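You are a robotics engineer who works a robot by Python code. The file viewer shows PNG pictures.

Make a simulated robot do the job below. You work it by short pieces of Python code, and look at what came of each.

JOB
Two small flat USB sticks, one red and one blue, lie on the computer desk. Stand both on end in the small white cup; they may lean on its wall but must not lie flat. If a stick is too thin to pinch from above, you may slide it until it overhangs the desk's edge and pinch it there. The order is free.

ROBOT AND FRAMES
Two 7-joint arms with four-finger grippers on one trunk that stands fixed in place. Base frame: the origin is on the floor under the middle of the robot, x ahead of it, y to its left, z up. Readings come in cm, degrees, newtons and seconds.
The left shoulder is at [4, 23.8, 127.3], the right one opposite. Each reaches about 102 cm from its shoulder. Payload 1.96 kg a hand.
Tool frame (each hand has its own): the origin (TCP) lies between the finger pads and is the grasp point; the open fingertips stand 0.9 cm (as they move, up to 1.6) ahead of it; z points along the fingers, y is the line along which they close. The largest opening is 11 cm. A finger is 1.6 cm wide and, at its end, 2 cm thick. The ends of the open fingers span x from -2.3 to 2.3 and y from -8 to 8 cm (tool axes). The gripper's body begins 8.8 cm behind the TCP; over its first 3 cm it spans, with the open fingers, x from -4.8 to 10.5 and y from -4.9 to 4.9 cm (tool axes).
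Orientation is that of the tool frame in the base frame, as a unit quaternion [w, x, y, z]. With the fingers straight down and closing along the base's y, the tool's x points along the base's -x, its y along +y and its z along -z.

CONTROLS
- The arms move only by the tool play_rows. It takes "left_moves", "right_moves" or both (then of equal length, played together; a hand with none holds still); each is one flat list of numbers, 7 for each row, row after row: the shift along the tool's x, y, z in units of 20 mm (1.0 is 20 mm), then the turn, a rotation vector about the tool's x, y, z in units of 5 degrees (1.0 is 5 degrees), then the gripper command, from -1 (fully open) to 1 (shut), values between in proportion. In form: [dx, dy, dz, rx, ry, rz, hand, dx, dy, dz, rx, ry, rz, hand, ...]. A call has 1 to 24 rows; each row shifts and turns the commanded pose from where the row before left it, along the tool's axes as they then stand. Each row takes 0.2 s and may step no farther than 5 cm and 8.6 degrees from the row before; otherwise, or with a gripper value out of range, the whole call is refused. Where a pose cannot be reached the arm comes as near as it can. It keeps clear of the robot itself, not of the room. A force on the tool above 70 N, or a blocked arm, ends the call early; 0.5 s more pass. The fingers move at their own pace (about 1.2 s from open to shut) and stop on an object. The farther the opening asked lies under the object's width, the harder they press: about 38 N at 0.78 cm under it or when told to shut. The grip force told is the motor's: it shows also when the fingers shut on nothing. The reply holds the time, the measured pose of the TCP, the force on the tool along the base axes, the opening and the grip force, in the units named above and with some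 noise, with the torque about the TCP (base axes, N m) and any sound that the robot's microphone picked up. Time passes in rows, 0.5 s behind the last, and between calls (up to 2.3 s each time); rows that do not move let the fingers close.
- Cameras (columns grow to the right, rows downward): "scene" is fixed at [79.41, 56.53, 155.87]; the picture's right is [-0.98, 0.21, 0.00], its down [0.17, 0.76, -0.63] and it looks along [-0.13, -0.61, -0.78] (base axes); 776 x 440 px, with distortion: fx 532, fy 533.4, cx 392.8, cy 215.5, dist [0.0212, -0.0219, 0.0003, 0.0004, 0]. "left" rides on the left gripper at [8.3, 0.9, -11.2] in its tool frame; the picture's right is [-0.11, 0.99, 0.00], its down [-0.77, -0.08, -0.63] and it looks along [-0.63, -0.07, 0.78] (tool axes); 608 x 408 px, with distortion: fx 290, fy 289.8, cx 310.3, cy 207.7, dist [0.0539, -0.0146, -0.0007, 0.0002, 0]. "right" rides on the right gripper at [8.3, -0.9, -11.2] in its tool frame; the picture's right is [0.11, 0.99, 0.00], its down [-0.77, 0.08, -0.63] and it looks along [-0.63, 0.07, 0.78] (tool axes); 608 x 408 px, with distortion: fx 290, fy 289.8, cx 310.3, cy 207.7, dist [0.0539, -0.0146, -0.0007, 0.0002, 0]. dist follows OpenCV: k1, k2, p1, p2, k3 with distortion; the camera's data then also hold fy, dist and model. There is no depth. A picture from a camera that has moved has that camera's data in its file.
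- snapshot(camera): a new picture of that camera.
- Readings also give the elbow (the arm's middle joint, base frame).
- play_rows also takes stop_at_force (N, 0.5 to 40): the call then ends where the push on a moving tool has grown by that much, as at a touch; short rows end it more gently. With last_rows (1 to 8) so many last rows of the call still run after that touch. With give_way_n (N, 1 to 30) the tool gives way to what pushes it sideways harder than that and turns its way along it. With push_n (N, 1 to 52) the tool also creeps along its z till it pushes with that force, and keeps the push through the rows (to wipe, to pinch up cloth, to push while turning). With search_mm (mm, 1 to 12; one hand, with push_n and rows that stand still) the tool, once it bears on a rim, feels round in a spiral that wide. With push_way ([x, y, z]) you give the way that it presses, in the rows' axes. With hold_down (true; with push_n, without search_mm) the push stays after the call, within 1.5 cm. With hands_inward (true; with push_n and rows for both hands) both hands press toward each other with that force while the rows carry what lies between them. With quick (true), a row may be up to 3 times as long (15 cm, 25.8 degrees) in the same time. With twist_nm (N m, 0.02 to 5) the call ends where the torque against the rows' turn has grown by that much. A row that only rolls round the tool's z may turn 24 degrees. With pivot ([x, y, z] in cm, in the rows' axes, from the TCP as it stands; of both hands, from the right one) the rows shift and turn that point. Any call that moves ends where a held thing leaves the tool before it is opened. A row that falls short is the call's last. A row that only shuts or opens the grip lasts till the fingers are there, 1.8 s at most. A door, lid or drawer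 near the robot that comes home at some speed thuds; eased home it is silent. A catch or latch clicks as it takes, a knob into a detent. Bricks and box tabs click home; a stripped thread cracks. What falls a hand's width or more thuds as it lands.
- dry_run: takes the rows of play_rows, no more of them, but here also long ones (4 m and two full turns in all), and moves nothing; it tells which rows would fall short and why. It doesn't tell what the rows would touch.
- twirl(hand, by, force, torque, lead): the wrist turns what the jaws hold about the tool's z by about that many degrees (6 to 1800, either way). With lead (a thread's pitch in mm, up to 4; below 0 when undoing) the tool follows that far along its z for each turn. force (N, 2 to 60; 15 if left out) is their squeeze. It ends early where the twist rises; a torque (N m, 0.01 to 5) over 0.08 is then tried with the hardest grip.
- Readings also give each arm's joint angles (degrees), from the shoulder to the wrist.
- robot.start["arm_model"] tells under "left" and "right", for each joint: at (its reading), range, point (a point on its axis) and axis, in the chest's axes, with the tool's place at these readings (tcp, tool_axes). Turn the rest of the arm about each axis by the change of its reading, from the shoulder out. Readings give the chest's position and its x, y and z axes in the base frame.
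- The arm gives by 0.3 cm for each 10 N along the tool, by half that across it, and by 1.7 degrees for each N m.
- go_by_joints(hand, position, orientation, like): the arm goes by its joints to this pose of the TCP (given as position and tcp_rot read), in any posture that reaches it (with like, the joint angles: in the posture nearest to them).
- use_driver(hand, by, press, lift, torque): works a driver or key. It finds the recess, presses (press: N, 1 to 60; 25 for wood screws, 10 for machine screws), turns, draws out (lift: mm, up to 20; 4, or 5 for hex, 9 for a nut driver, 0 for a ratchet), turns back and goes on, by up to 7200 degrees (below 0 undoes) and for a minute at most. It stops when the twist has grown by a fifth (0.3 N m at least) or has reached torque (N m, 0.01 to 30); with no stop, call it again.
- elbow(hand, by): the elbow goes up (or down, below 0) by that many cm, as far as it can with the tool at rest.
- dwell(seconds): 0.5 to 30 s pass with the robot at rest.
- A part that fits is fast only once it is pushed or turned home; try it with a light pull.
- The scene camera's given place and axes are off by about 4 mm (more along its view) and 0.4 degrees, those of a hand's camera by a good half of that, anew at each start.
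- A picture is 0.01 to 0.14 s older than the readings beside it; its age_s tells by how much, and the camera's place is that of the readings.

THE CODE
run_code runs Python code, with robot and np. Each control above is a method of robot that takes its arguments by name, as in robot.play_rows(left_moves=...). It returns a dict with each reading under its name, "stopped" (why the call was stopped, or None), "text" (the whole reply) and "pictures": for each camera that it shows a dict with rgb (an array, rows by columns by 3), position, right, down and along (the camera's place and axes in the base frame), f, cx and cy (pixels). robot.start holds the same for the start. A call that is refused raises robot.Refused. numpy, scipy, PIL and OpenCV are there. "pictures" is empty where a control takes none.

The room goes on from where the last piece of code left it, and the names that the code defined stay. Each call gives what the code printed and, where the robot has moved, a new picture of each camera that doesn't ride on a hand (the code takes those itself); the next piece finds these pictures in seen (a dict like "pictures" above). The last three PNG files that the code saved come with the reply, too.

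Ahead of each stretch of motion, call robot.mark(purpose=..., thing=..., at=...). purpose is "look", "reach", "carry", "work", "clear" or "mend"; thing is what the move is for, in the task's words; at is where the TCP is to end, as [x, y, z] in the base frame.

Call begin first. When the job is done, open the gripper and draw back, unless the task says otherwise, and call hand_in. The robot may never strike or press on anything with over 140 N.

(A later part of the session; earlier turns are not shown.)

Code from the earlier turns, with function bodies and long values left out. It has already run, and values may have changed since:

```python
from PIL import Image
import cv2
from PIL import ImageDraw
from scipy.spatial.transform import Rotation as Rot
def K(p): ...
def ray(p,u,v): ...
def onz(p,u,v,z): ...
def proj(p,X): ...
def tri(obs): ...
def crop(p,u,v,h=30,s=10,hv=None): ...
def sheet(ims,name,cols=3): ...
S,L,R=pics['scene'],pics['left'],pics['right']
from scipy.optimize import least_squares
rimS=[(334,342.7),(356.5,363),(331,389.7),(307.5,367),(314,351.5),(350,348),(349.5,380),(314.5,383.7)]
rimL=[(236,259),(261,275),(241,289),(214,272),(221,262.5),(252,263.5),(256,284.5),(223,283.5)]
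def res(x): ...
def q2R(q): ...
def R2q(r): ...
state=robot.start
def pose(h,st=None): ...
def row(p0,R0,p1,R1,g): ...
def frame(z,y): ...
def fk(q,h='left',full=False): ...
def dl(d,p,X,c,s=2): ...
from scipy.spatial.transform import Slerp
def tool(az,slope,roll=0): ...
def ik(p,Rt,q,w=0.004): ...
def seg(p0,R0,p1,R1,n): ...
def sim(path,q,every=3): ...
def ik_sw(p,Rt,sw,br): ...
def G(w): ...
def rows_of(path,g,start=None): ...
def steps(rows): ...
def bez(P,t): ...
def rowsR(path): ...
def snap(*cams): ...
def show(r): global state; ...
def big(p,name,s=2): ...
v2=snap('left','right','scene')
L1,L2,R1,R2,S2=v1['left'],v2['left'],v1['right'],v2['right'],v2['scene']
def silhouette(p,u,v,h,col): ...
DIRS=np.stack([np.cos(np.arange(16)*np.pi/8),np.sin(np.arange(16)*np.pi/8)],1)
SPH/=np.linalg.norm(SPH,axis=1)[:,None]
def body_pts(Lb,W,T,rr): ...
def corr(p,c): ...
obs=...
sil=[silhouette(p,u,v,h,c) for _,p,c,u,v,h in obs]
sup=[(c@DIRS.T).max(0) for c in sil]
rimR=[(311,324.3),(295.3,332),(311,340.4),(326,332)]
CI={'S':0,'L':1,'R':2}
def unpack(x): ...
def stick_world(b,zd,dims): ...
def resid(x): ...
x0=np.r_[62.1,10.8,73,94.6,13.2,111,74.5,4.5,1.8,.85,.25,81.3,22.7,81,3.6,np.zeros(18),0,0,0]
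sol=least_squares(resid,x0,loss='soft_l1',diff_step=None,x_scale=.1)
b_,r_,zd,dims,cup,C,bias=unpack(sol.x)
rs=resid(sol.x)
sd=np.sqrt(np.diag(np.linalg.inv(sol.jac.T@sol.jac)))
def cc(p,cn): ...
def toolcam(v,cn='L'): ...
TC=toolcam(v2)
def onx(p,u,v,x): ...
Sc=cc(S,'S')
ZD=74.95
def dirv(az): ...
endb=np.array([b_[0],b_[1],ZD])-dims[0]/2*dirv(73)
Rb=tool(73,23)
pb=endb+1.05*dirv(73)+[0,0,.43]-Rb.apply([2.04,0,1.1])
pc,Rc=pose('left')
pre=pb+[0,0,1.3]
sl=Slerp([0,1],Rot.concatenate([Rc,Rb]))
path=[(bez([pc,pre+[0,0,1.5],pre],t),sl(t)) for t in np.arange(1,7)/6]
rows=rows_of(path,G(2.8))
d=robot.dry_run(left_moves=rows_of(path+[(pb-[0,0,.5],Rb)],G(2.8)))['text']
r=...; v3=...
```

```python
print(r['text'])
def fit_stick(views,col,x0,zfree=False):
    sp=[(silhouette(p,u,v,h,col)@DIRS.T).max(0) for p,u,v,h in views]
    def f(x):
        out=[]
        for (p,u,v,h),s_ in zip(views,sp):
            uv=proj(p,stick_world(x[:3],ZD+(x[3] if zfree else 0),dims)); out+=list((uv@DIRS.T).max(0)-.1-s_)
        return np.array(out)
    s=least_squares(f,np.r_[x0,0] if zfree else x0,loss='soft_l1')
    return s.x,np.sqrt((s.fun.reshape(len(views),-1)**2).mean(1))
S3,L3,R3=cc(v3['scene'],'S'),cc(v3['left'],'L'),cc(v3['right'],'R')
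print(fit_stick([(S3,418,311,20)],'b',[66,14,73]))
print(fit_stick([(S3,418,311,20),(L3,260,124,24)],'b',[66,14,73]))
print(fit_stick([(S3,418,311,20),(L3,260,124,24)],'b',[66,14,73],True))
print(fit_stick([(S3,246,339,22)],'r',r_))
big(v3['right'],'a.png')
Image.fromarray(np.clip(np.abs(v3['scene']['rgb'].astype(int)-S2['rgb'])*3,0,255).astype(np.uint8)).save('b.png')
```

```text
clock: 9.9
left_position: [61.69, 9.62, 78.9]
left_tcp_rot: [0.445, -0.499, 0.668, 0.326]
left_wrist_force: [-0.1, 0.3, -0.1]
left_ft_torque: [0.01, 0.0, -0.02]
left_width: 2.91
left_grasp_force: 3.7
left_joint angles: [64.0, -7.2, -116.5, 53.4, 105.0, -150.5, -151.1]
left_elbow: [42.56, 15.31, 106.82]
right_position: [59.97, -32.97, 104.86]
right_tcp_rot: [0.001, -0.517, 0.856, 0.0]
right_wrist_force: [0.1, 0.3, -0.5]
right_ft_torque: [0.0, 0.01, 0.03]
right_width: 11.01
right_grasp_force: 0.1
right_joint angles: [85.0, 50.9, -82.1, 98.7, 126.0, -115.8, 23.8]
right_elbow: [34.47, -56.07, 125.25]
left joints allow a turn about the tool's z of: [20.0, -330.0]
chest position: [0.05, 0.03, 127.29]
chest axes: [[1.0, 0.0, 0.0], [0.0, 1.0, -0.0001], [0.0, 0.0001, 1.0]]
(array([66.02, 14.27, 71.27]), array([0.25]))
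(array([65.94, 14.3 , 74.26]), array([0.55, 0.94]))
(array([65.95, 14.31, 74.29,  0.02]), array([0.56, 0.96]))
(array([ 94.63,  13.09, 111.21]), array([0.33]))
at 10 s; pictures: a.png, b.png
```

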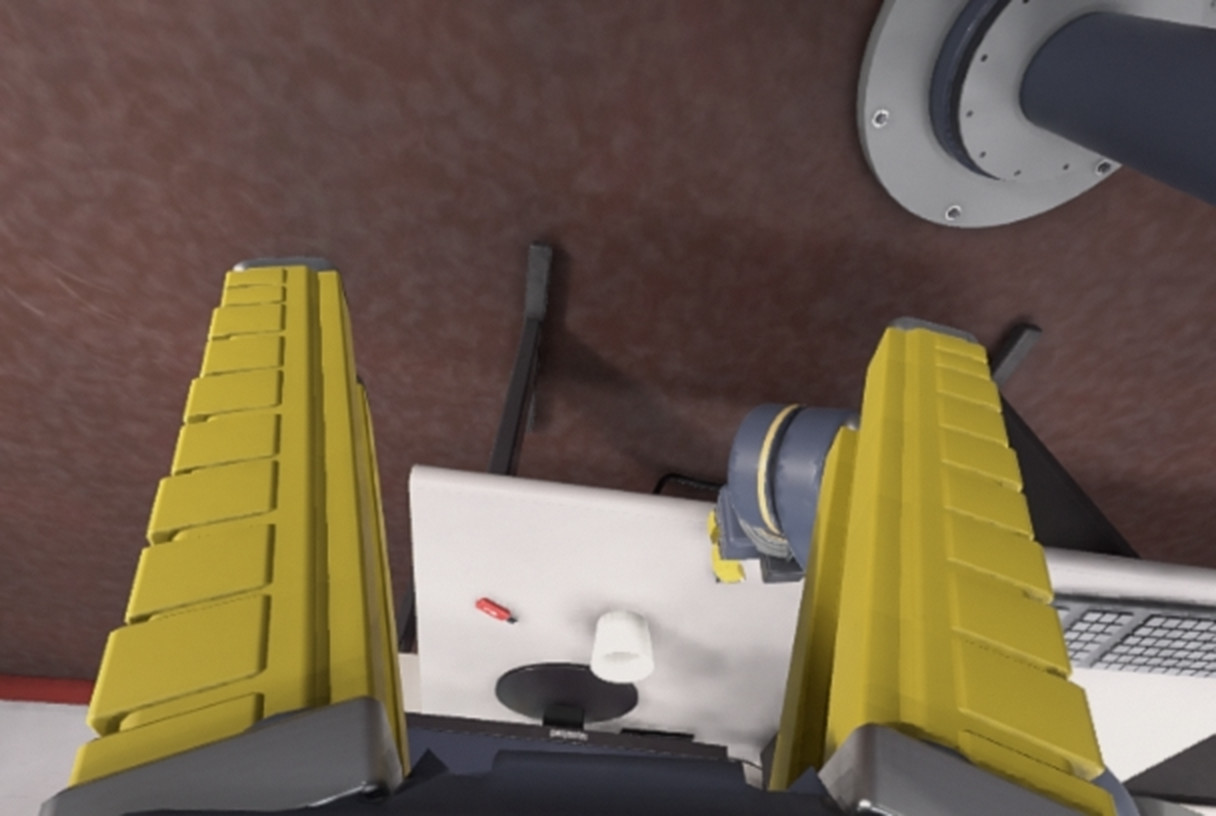

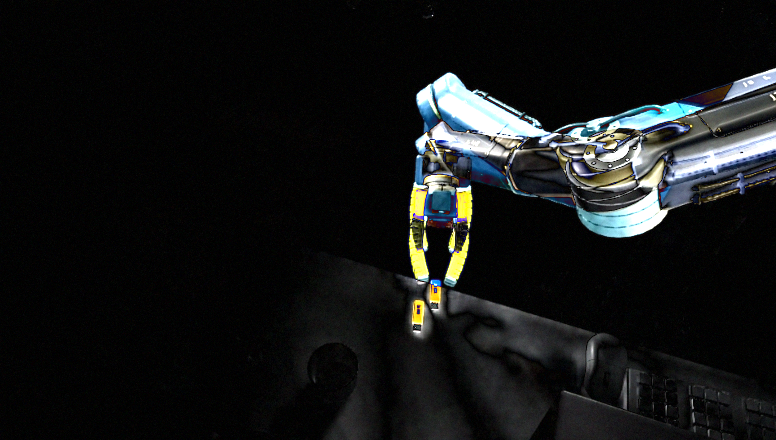

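```python
b_=np.array([65.97,14.29,73.])
endb=np.array([b_[0],b_[1],ZD])-dims[0]/2*dirv(73)
pb=endb+1.05*dirv(73)+[0,0,.43]-Rb.apply([2.04,0,1.1]); print(pb)
pc,Rc=pose('left'); pre=pb+[0,0,1.3]
path=[(bez([pc,(pc+pre)/2+[0,0,1.0],pre],t),Rb) for t in np.arange(1,5)/4]
d=robot.dry_run(left_moves=rows_of(path+[(pb-[0,0,.5],Rb)],G(2.8)))['text'];print(d)
if d.startswith('every'):
    robot.mark(purpose='reach',thing='blue USB stick',at=[float(x) for x in pb])
    r=robot.play_rows(left_moves=rows_of(path,G(2.8))); show(r)
    v4=snap('left','scene')
    big(v4['left'],'a.png'); sheet([crop(v4['left'],305,150,70,6),crop(v4['scene'],420,300,35,12)],'b.png',2)
```

```text
[65.56 12.96 77.69]
every row is in reach
stopped None | p [65.64, 13.05, 79.06] w 2.91 gf 3.6 F [-0.7, 0.1, 0.6] q [63.4, -5.4, -113.0, 47.8, 91.7, -141.0, -165.8] elb [42.73, 16.48, 106.78]
at 11 s; pictures: scene, a.png, b.png
```

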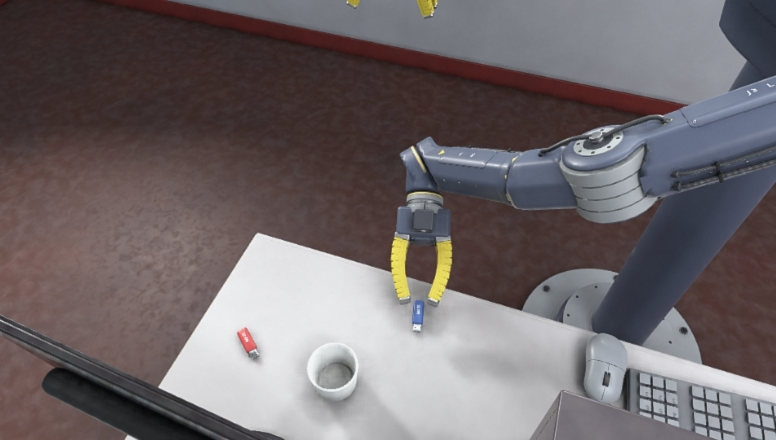

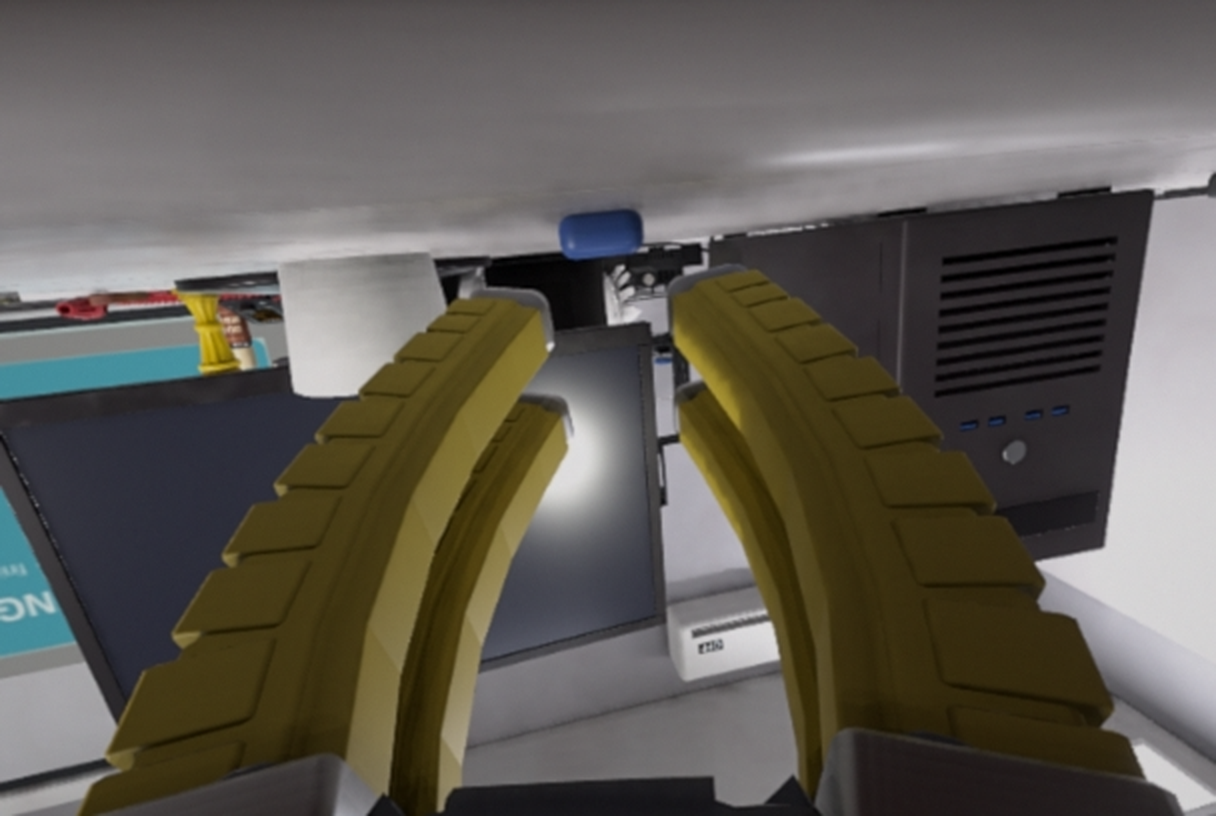

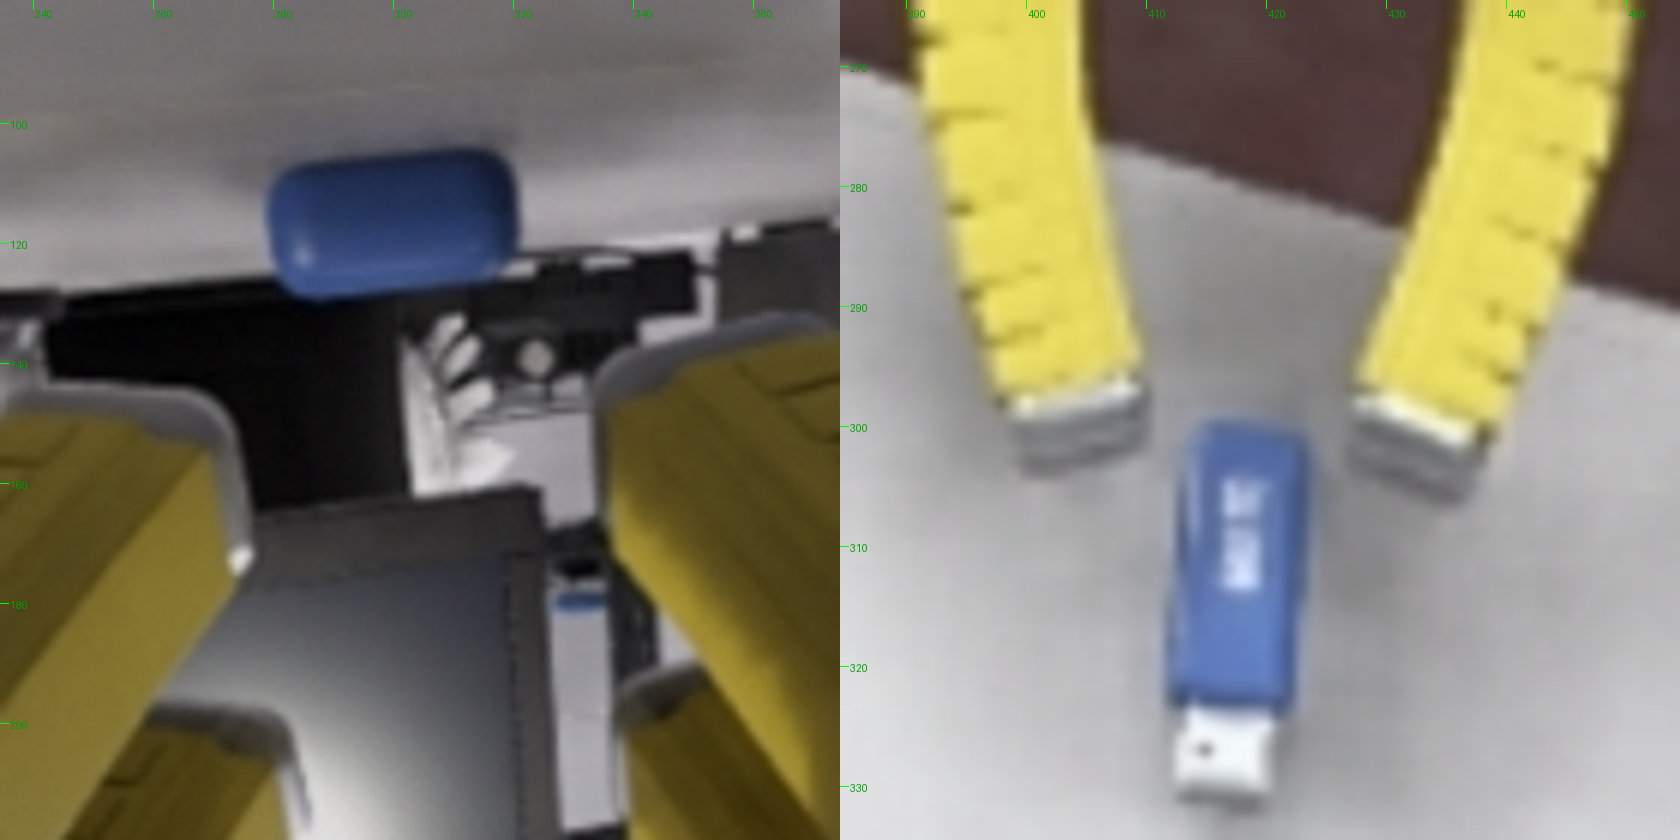

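```python
print(fit_stick([(cc(v4['scene'],'S'),418,311,20),(cc(v4['left'],'L'),300,117,32)],'b',[66,14,73],True))
pc,Rc=pose('left')
zs=[.55,1.0]+list(1.0+.1*np.arange(1,11))
path=[(pc+np.array([-.05,-.05,0])*min(1,z)-[0,0,z],Rc) for z in zs]
r=robot.play_rows(left_moves=rows_of(path,G(2.8)),stop_at_force=2.5); show(r)
v5=snap('left','scene')
big(v5['left'],'a.png'); sheet([crop(v5['left'],305,150,70,6),crop(v5['scene'],420,305,35,12)],'b.png',2)
```

```text
(array([66.04, 14.24, 73.01,  0.04]), array([0.36, 1.17]))
stopped stopped in row 9 (left hand): the force on the tool changed by as much as was asked; the commanded pose now lies on the row's line, as far along as the tool got | p [65.57, 12.96, 77.63] w 2.91 gf 3.8 F [-1.1, 0.1, 1.4] q [61.9, -6.5, -113.3, 44.3, 88.4, -137.5, -168.8] elb [41.89, 16.1, 105.98]
clock: 13.3
left_position: [65.57, 12.96, 77.63]
left_tcp_rot: [0.443, -0.496, 0.672, 0.327]
left_wrist_force: [-1.1, 0.1, 1.4]
left_ft_torque: [-0.01, -0.03, 0.0]
left_width: 2.91
left_grasp_force: 3.8
left_joint angles: [61.9, -6.5, -113.3, 44.3, 88.4, -137.5, -168.8]
left_elbow: [41.89, 16.1, 105.98]
right_position: [59.96, -32.99, 104.85]
right_tcp_rot: [0.001, -0.517, 0.856, 0.0]
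right_wrist_force: [0.0, -0.3, 0.2]
right_ft_torque: [0.0, -0.02, 0.0]
right_width: 11.01
right_grasp_force: 0.0
right_joint angles: [85.0, 50.9, -82.0, 98.7, 126.0, -115.8, 23.8]
right_elbow: [34.47, -56.07, 125.25]
left joints allow a turn about the tool's z of: [0.0, -340.0]
chest position: [0.05, 0.02, 127.29]
chest axes: [[1.0, 0.0, 0.0], [0.0, 1.0, 0.0], [0.0, 0.0, 1.0]]
stopped in row 9 (left hand): the force on the tool changed by as much as was asked; the commanded pose now lies on the row's line, as far along as the tool got
at 13 s; pictures: scene, a.png, b.png
```

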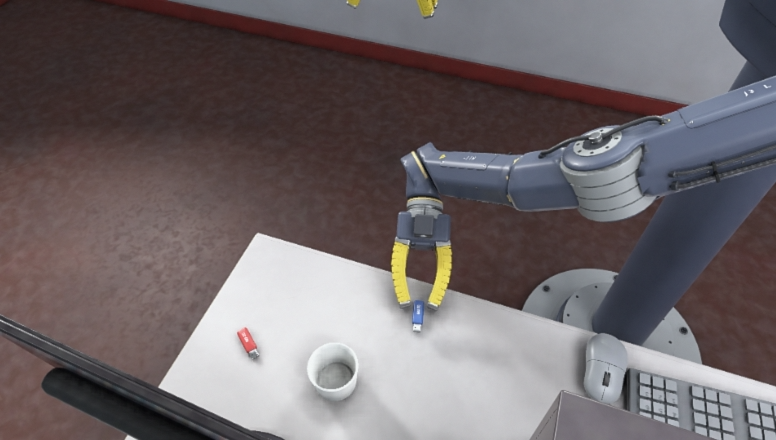

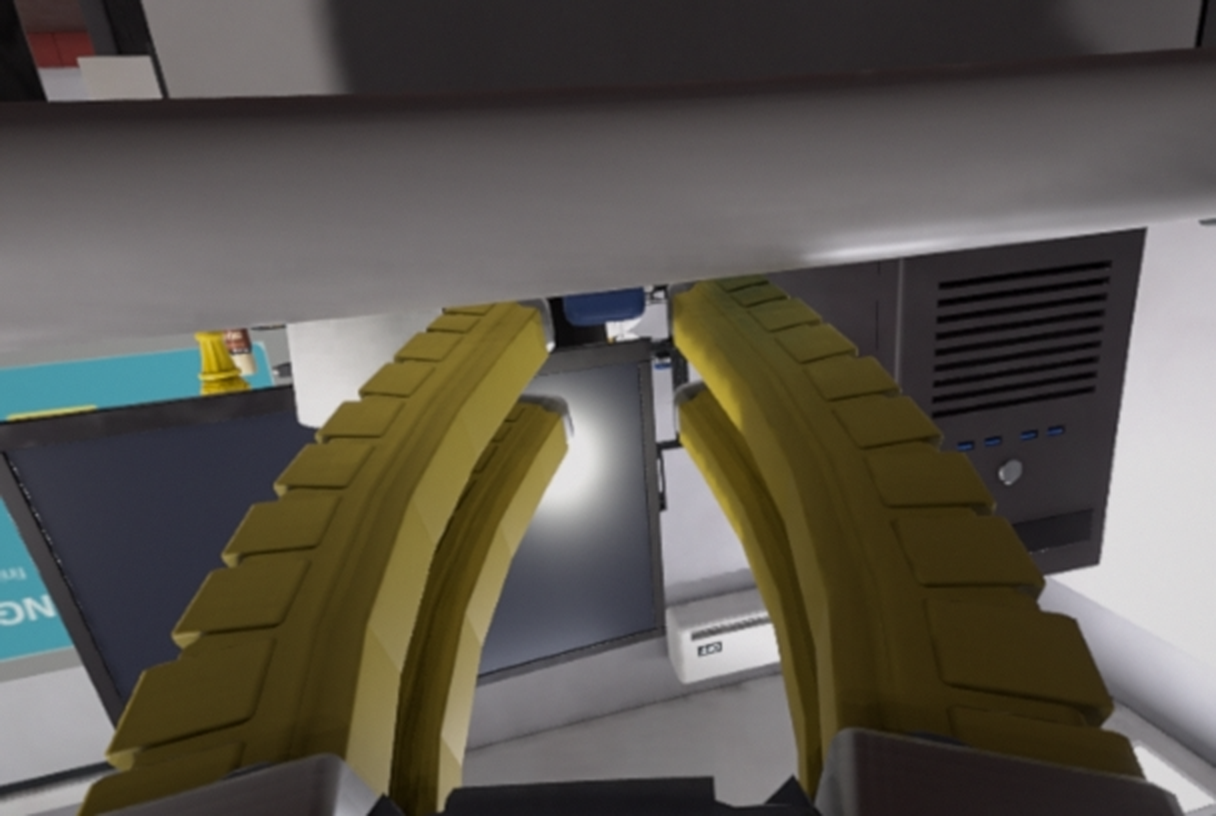

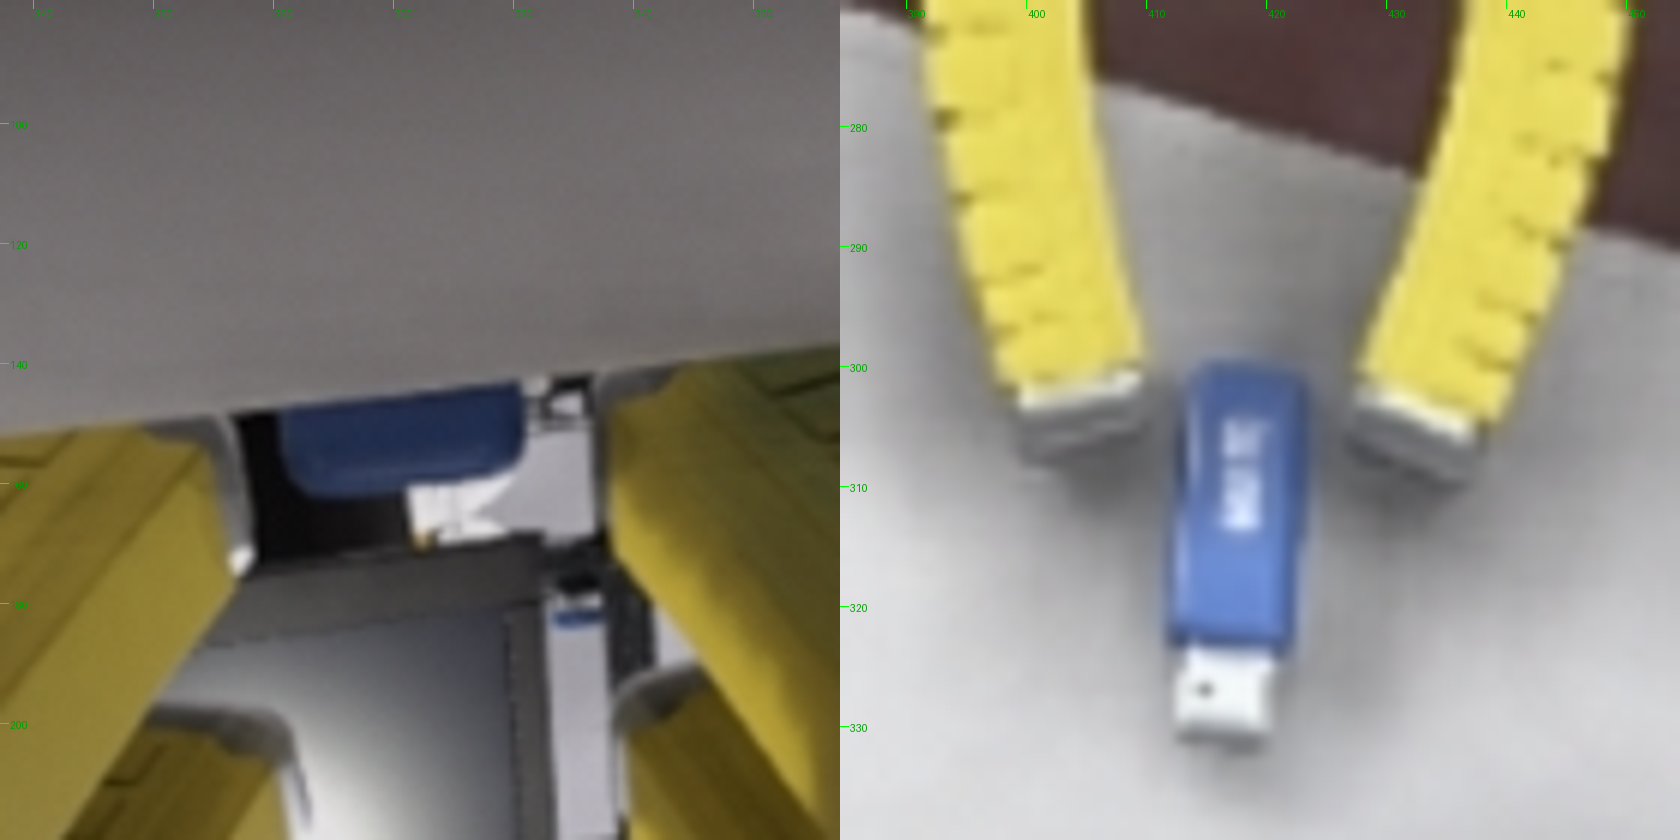

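```python
pc,Rc=pose('left')
r=robot.play_rows(left_moves=rows_of([(pc+[0,0,.03],Rc)]*4,[G(2.0),G(1.5),G(1.1),G(1.1)])); show(r)
v6=snap('left','scene')
sheet([crop(v6['left'],305,170,70,6),crop(v6['scene'],420,305,35,12)],'b.png',2)
```

```text
stopped None | p [65.58, 12.95, 77.67] w 1.7 gf 18.0 F [0.7, 0.6, 1.8] q [61.9, -6.5, -113.3, 44.4, 88.5, -137.6, -168.7] elb [41.89, 16.1, 105.98]
at 16 s; pictures: scene, b.png
```

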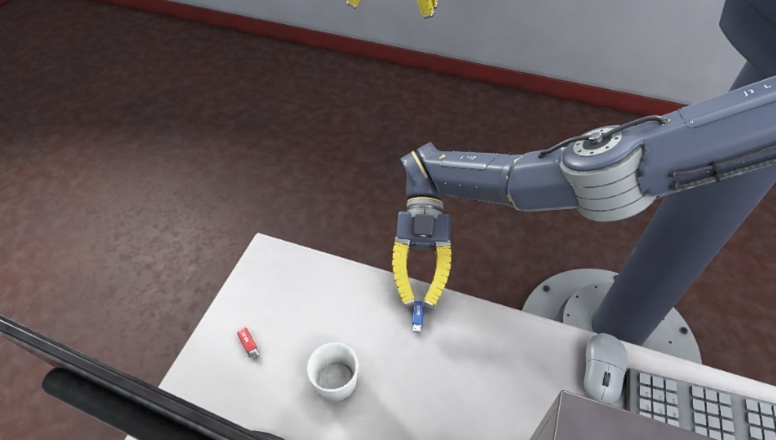

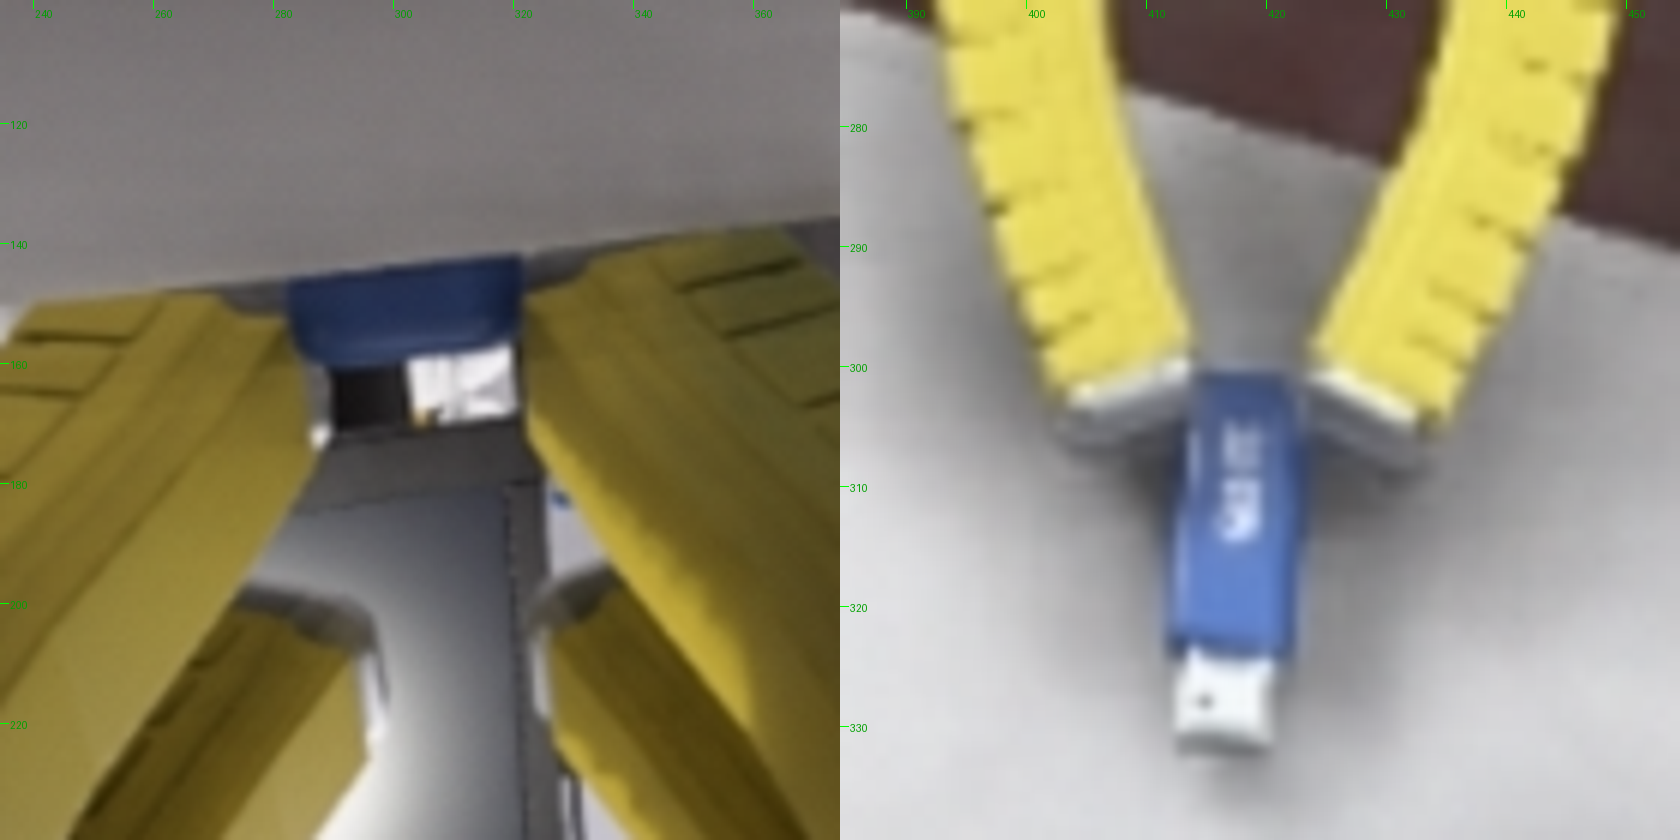

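```python
r=robot.dwell(seconds=2); show(r)
v7=snap('left','scene')
def avg(cam,n=6):
    ps=[robot.snapshot(camera=cam)['pictures'][cam] for _ in range(n)]
    p=dict(ps[-1]); p['rgb']=np.mean([q['rgb'] for q in ps],0).round().astype(np.uint8); return p
for v in (v5,v6,v7): print(fit_stick([(cc(v['scene'],'S'),418,311,20)],'b',[66,14,73]))
sheet([crop(v6['left'],305,160,35,12),crop(v7['left'],305,160,35,12),crop(v6['scene'],420,310,25,16),crop(v7['scene'],420,310,25,16)],'b.png',2)
```

```text
stopped None | p [65.58, 12.95, 77.67] w 1.7 gf 18.3 F [-0.4, -0.2, 1.7] q [61.9, -6.5, -113.3, 44.4, 88.5, -137.6, -168.7] elb [41.89, 16.1, 105.98]
(array([66.03, 14.28, 71.24]), array([0.23]))
(array([66.07, 14.44, 70.86]), array([0.47]))
(array([66.05, 14.44, 70.82]), array([0.47]))
at 18 s; pictures: scene, b.png
```

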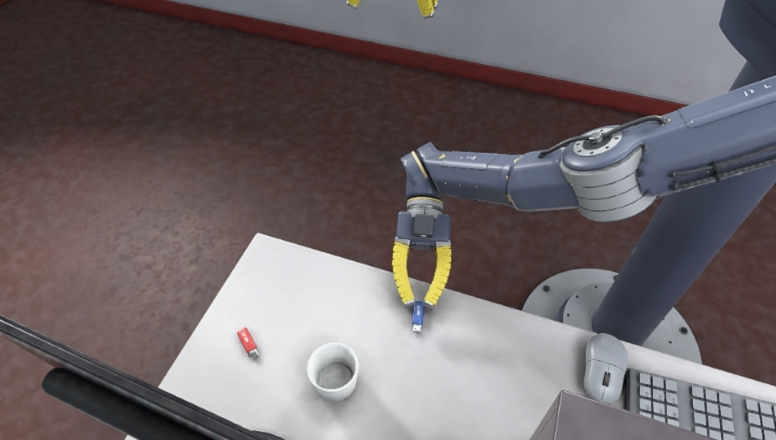

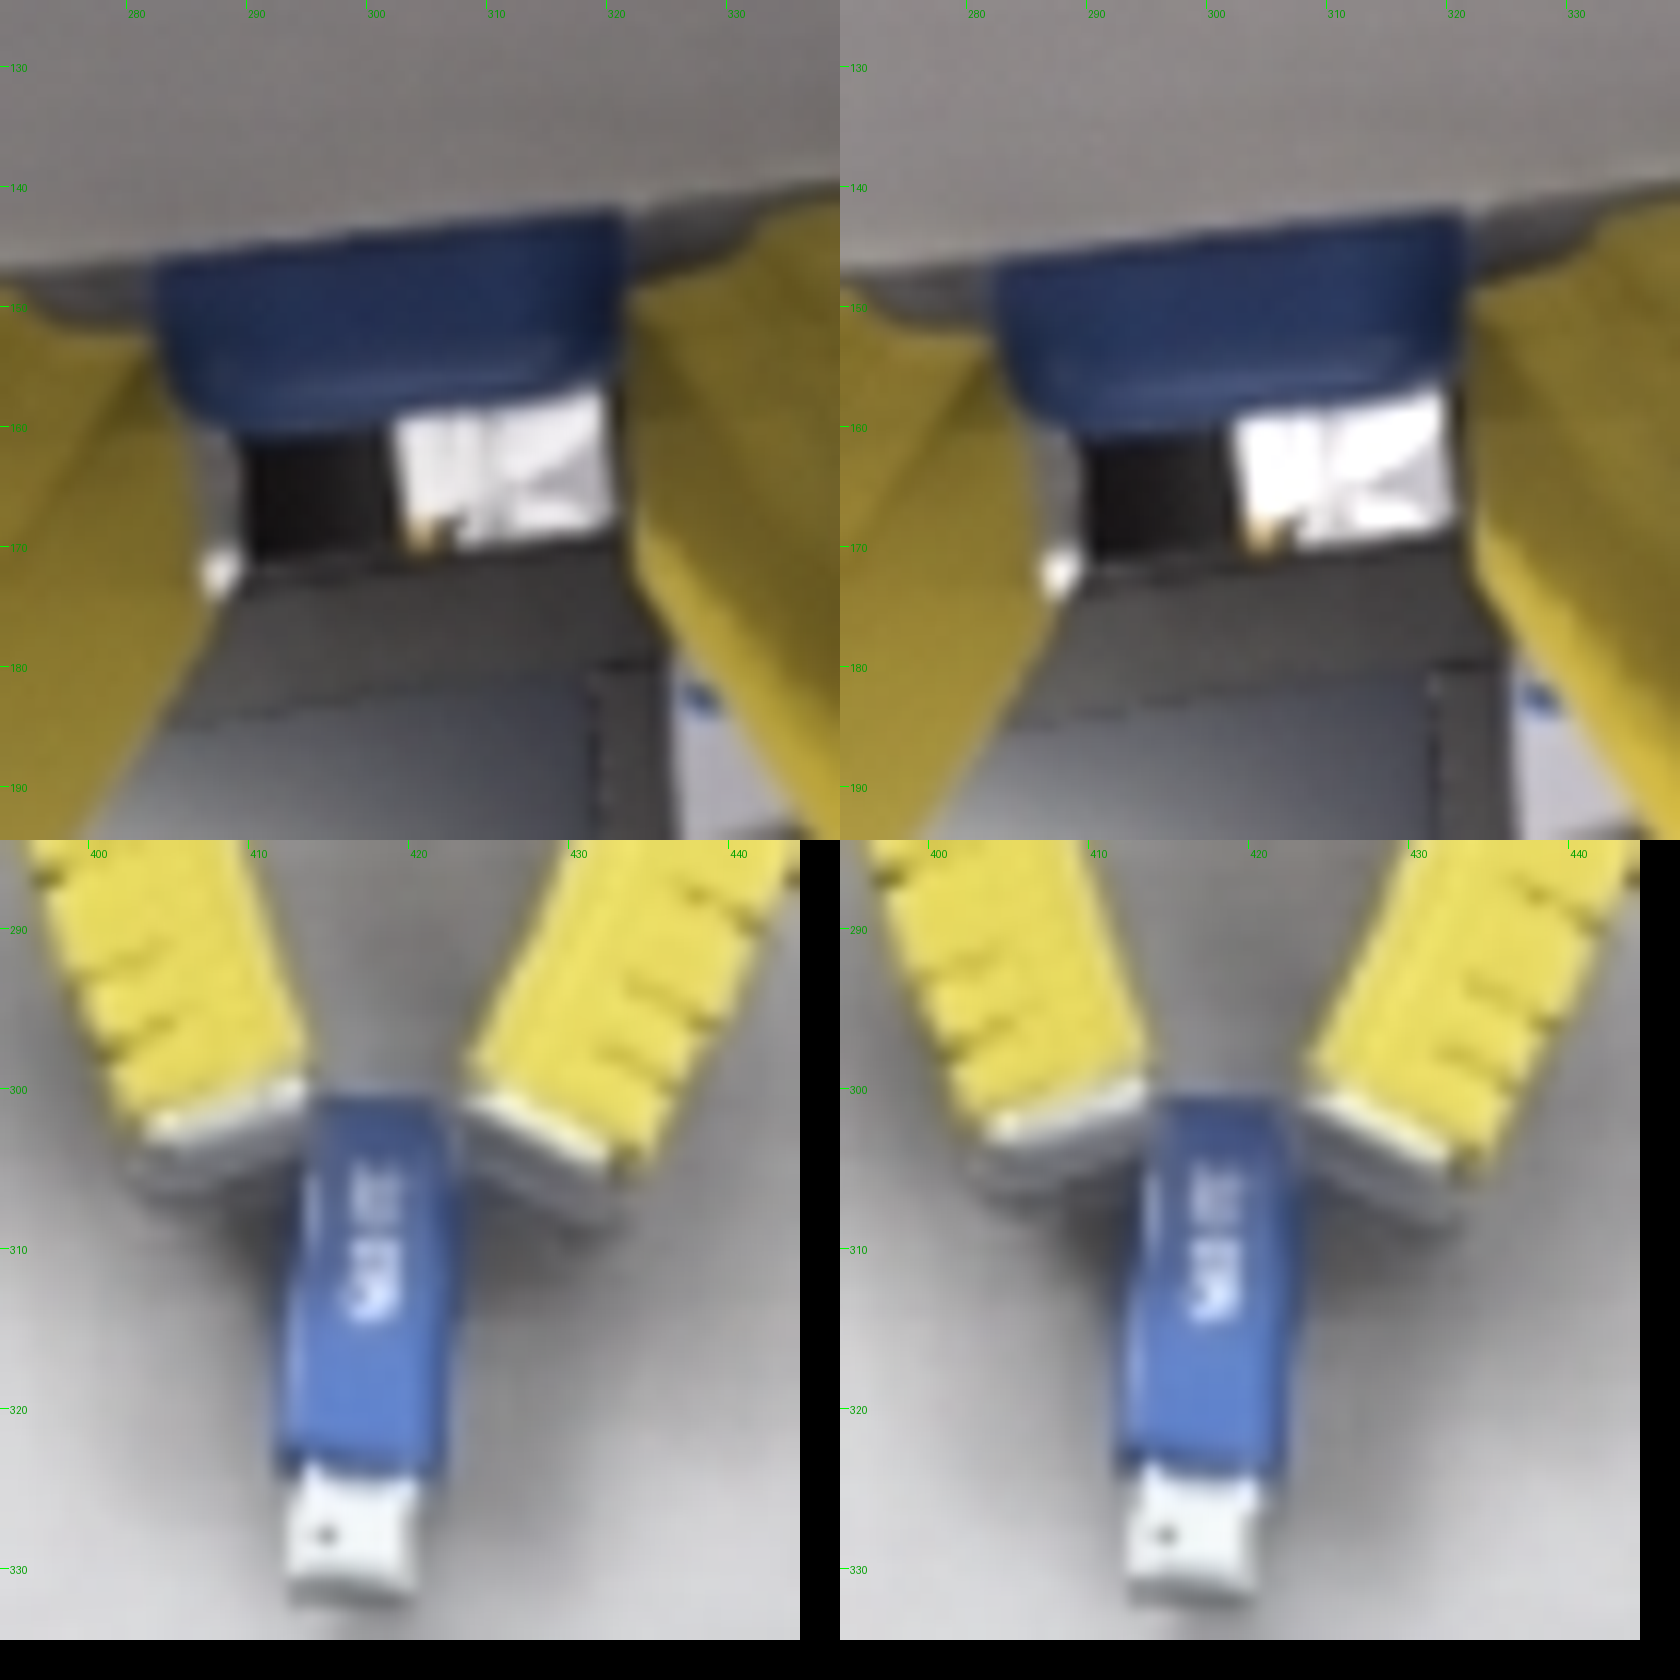

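```python
CUP=np.array([81.42,22.75]); ZR=80.45
def hand_pts(w=1.7):
    P=[]
    for z,yo,yi in [(1.6,w/2+1.8,w/2+1.8),(0.9,w/2+2.1,w/2),(-1,w/2+3.1,w/2+.9),(-3,w/2+3.9,w/2+1.6),(-5,max(w/2+3.8,5.3),2.6),(-7,5.3,2.6),(-8.8,4.9,2.4)]:
        for x in np.linspace(-2.3,2.3,7):
            for y in np.linspace(yi,yo,4): P+=[[x,y,z],[x,-y,z]]
    for z in (-8.8,-10.3,-11.8,-13.5):
        for x in np.linspace(-4.8,4.8,5):
            for y in np.linspace(-4.9,4.9,5): P.append([x,y,z])
        for x in (7.5,10.5):
            for y in (-3,0,3.5): P.append([x,y,z])
    for z in (-15,-18,-21,-24,-27):
        for a in np.arange(12)*np.pi/6: P.append([5.6*np.cos(a),5.6*np.sin(a),z])
    return np.array(P)
NIN=np.array([.526,.850]); E0=np.array([63.7,7.64])
def clear(p,Rt,w=1.7):
    X=Rt.apply(hand_pts(w))+p
    din=(X[:,:2]-E0)@NIN
    desk=np.where(din>0,X[:,2]-ZD,np.hypot(din,np.maximum(X[:,2]-ZD,0))).min()
    rr=np.linalg.norm(X[:,:2]-CUP,axis=1)
    cupd=np.hypot(np.maximum(rr-3.75,0),np.maximum(X[:,2]-ZR,0)).min()
    mon=(-((X[:,:2]-[72.6,45.2])@NIN)).min()
    return np.round([desk,cupd,mon],1)
tipT=np.array([0.14,0,5.55])
def at_tip(tip,Rt): return np.array(tip)-Rt.apply(tipT),Rt
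pc,Rc=pose('left'); qn=np.array(state['left_joint angles'])
pE,RE=at_tip([95.9,13.4,77.6],tool(0,35,-180))
n=22; path=[(pc+[0,0,.8],Rc*Rot.from_euler('z',-.5,degrees=True)),(pc+[0,0,2.3],tool(72,24,-3))]
for t in np.arange(1,n+1)/n:
    path.append((bez([pc+[0,0,2.3],pc+[1,-2,10],[82,7,86],[90,12,84],pE],t),tool(72*(1-t),24+11*min(1,t*1.5),-3-177*t)))
print(steps(rows_of(path,0)))
for p_,R_ in path[::2]+[path[-1]]: print(p_,clear(p_,R_),'tip',p_+R_.apply(tipT))
q=sim(path,qn,4)
print(robot.dry_run(left_moves=rows_of(path,G(1.1)))['text'])
```

```text
(np.float64(1.6870119188774932), np.float64(7.365671503707739))
[65.58 12.95 78.47] [ 0.8 11.4 28.1] tip [67.09 17.77 76.16]
[65.93 12.57 81.26] [ 3.1 11.7 28.3] tip [67.77 17.2  78.81]
[67.52 11.74 83.21] [ 4.6 11.7 28.2] tip [69.87 16.07 80.65]
[69.99 10.98 84.46] [ 5.7 11.3 27.4] tip [72.82 14.94 81.79]
[73.03 10.38 85.14] [ 6.4 10.6 26.2] tip [76.27 13.94 82.37]
[76.35 10.05 85.36] [ 6.9  8.9 24.6] tip [79.94 13.16 82.49]
[79.7  10.01 85.21] [ 7.1  7.8 22.8] tip [83.58 12.66 82.25]
[82.88 10.27 84.78] [ 6.3  7.2 20.8] tip [86.98 12.44 81.73]
[85.71 10.81 84.13] [ 5.4  6.6 18.9] tip [89.98 12.49 81.01]
[88.06 11.54 83.3 ] [ 4.6  6.3 17.2] tip [92.51 12.75 80.21]
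[89.83 12.35 82.34] [ 3.9  5.1 15.7] tip [94.39 13.09 79.27]
[90.96 13.11 81.26] [ 3.2  2.7 14.1] tip [95.58 13.35 78.19]
[91.27 13.4  80.67] [ 2.9  1.5 13.6] tip [95.9 13.4 77.6]
3 [66.59 12.16 82.33] [  68.   -1. -113.   61.   92. -142. -147.] err 0.00 elb [ 45.  20. 110.] wr [58. -7. 92.]
7 [71.46 10.65 84.87] [  71.    2. -111.   65.   76. -127. -134.] err 0.00 elb [ 46.  22. 112.] wr [59. -5. 96.]
11 [78.03  9.99 85.32] [  72.    3. -110.   61.   59. -104. -126.] err 0.00 elb [ 46.  23. 113.] wr [63. -2. 97.]
15 [84.35 10.51 84.47] [  72.    5. -107.   53.   46.  -79. -116.] err 0.00 elb [ 46.  25. 112.] wr [67.  2. 97.]
19 [89.02 11.94 82.84] [  69.    6. -103.   43.   36.  -55. -104.] err 0.00 elb [ 45.  25. 111.] wr [71.  8. 96.]
23 [91.27 13.4  80.67] [ 66.   7. -97.  35.  30. -32. -94.] err 0.00 elb [ 44.  26. 109.] wr [73. 13. 94.]
every row is in reach
at 18 s; pictures: scene
```

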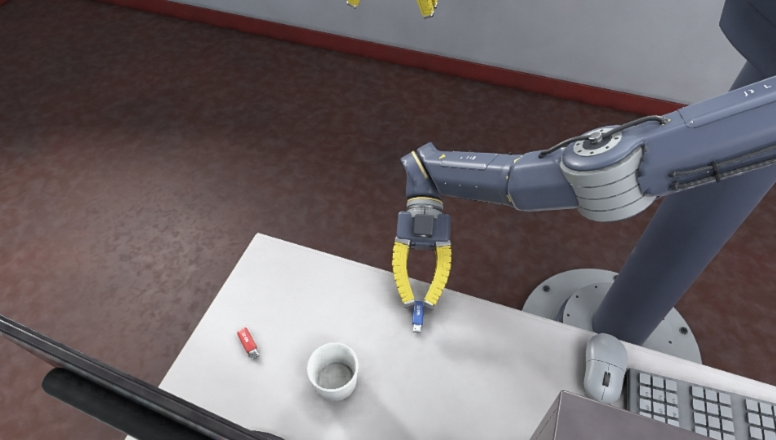

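```python
pE,RE=at_tip([95.9,13.3,77.4],tool(2,35,-180))
n=21; path=[(pc+[0,0,.8],Rc*Rot.from_euler('z',-.5,degrees=True)),(pc+[0,0,2.3],tool(72,24,-3))]
for t in np.arange(1,n+1)/n:
    path.append((bez([pc+[0,0,2.3],pc+[1,-2,10],[82,7,86],[90,11.5,84],pE],t),tool(72-70*t,24+11*min(1,t*1.5),-3-177*t)))
print(steps(rows_of(path,0)),clear(*path[-1]))
robot.mark(purpose='carry',thing='blue USB stick, as a hook for the red stick that is out of reach',at=[float(x) for x in pE])
r=robot.play_rows(left_moves=rows_of(path,G(1.1))); show(r)
v8=snap('left','scene','right')
big(v8['left'],'a.png'); sheet([crop(v8['scene'],270,335,50,8),crop(v8['right'],260,305,35,12)],'b.png',2)
```

```text
(np.float64(1.7694136260204802), np.float64(7.716542457363311)) [ 2.7  1.7 13.8]
stopped None | p [91.22, 13.12, 80.51] w 1.63 gf 18.5 F [-0.5, 0.1, 0.2] q [65.1, 6.0, -95.3, 33.3, 28.5, -34.7, -92.1] elb [44.22, 25.17, 108.13]
at 23 s; pictures: scene, a.png, b.png
```

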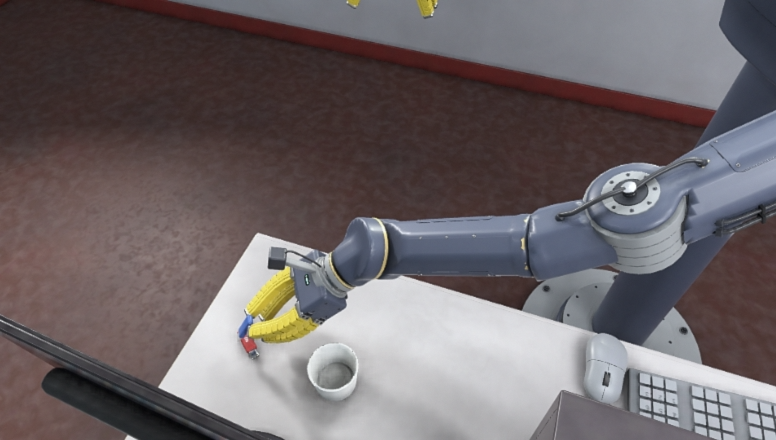

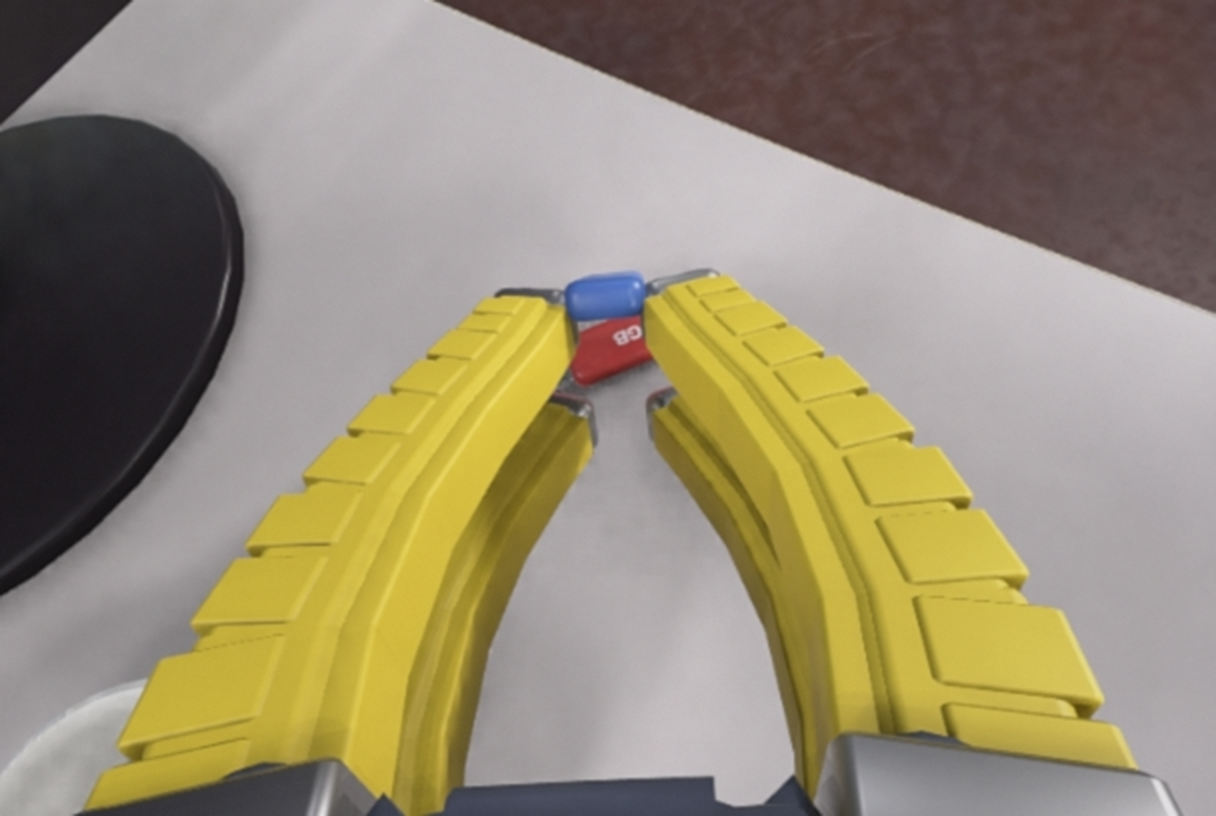

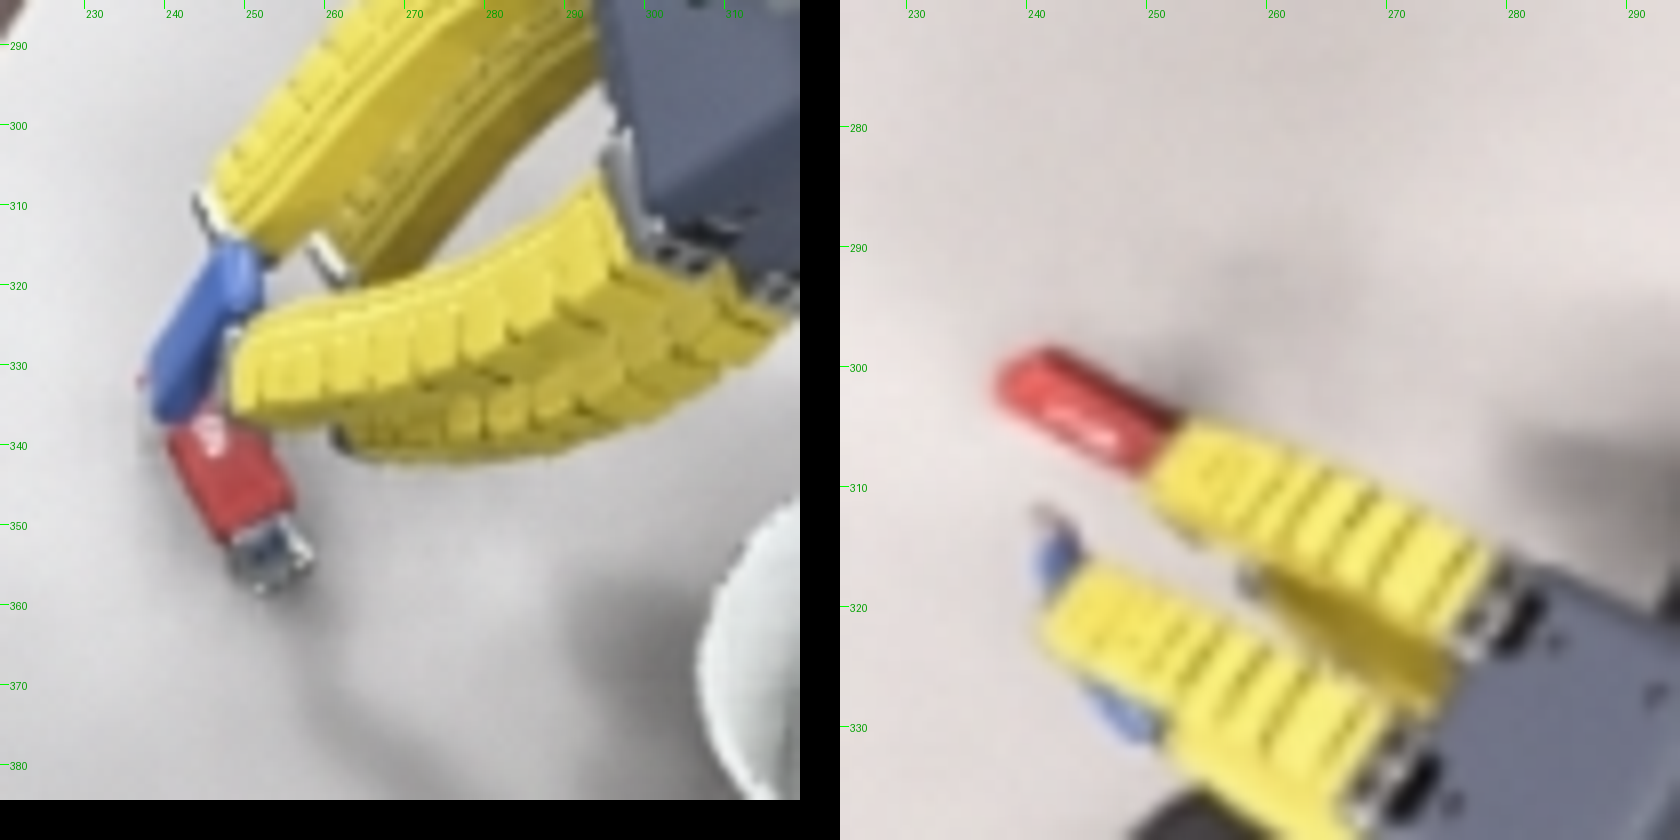

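```python
def box_edges(c,ax,h):
    V=[c+ax@(np.array(s)*h) for s in [(i,j,k) for i in(-1,1) for j in(-1,1) for k in(-1,1)]]
    return [(V[a],V[b]) for a in range(8) for b in range(a) if bin(a^b).count('1')==1]
def stick_edges(c,ax):
    return box_edges(c,ax,dims[:3]/2)+box_edges(c+ax[:,0]*(dims[0]/2+.65),ax,np.array([.65,.6,.225]))
def overlay(p,u,v,h,s,edges):
    im=crop(p,u,v,h,s); d=ImageDraw.Draw(im)
    for es,col in edges:
        for a,b in es:
            uv=(proj(p,[a,b])-[u-h,v-h]+.5)*s; d.line([tuple(x) for x in uv],fill=col,width=1)
    return im
def held(g,P_,R_):
    # g: body centre (tool xyz), alpha (deg toward -x), yaw (deg toward +y)
    a,b=np.radians(g[3:5]); u=np.array([-np.sin(a)*np.cos(b),np.sin(b),np.cos(a)*np.cos(b)])
    w=np.array([0,1.,0]);w-=u*(u@w);w/=np.linalg.norm(w); ax=np.stack([u,w,np.cross(u,w)],1)
    return P_+R_.apply(g[:3]),R_.as_matrix()@ax
def flat(b): return np.array([b[0],b[1],ZD+dims[2]/2]),Rot.from_euler('z',b[2],degrees=True).as_matrix()
u23=np.array([-np.sin(np.radians(23)),0,np.cos(np.radians(23))])
g=np.r_[tipT-3.52*u23,23,0]; print(g)
def ov(v,g,rd,name,sc=(250,335),rc=(248,312)):
    E=[(stick_edges(*held(g,*v['pose'])),(0,255,0)),(stick_edges(*flat(rd)),(0,0,0))]
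    ims=[overlay(cc(v['left'],'L'),305,170,45,8,E),overlay(cc(v['scene'],'S'),*sc,30,12,E)]
    if 'right' in v: ims.append(overlay(cc(v['right'],'R'),*rc,24,15,E))
    sheet(ims,name,len(ims))
ov(v8,g,r_,'a.png')
```

```text
[ 1.52  0.    2.31 23.    0.  ]
at 23 s; pictures: none, as the robot has not moved
```

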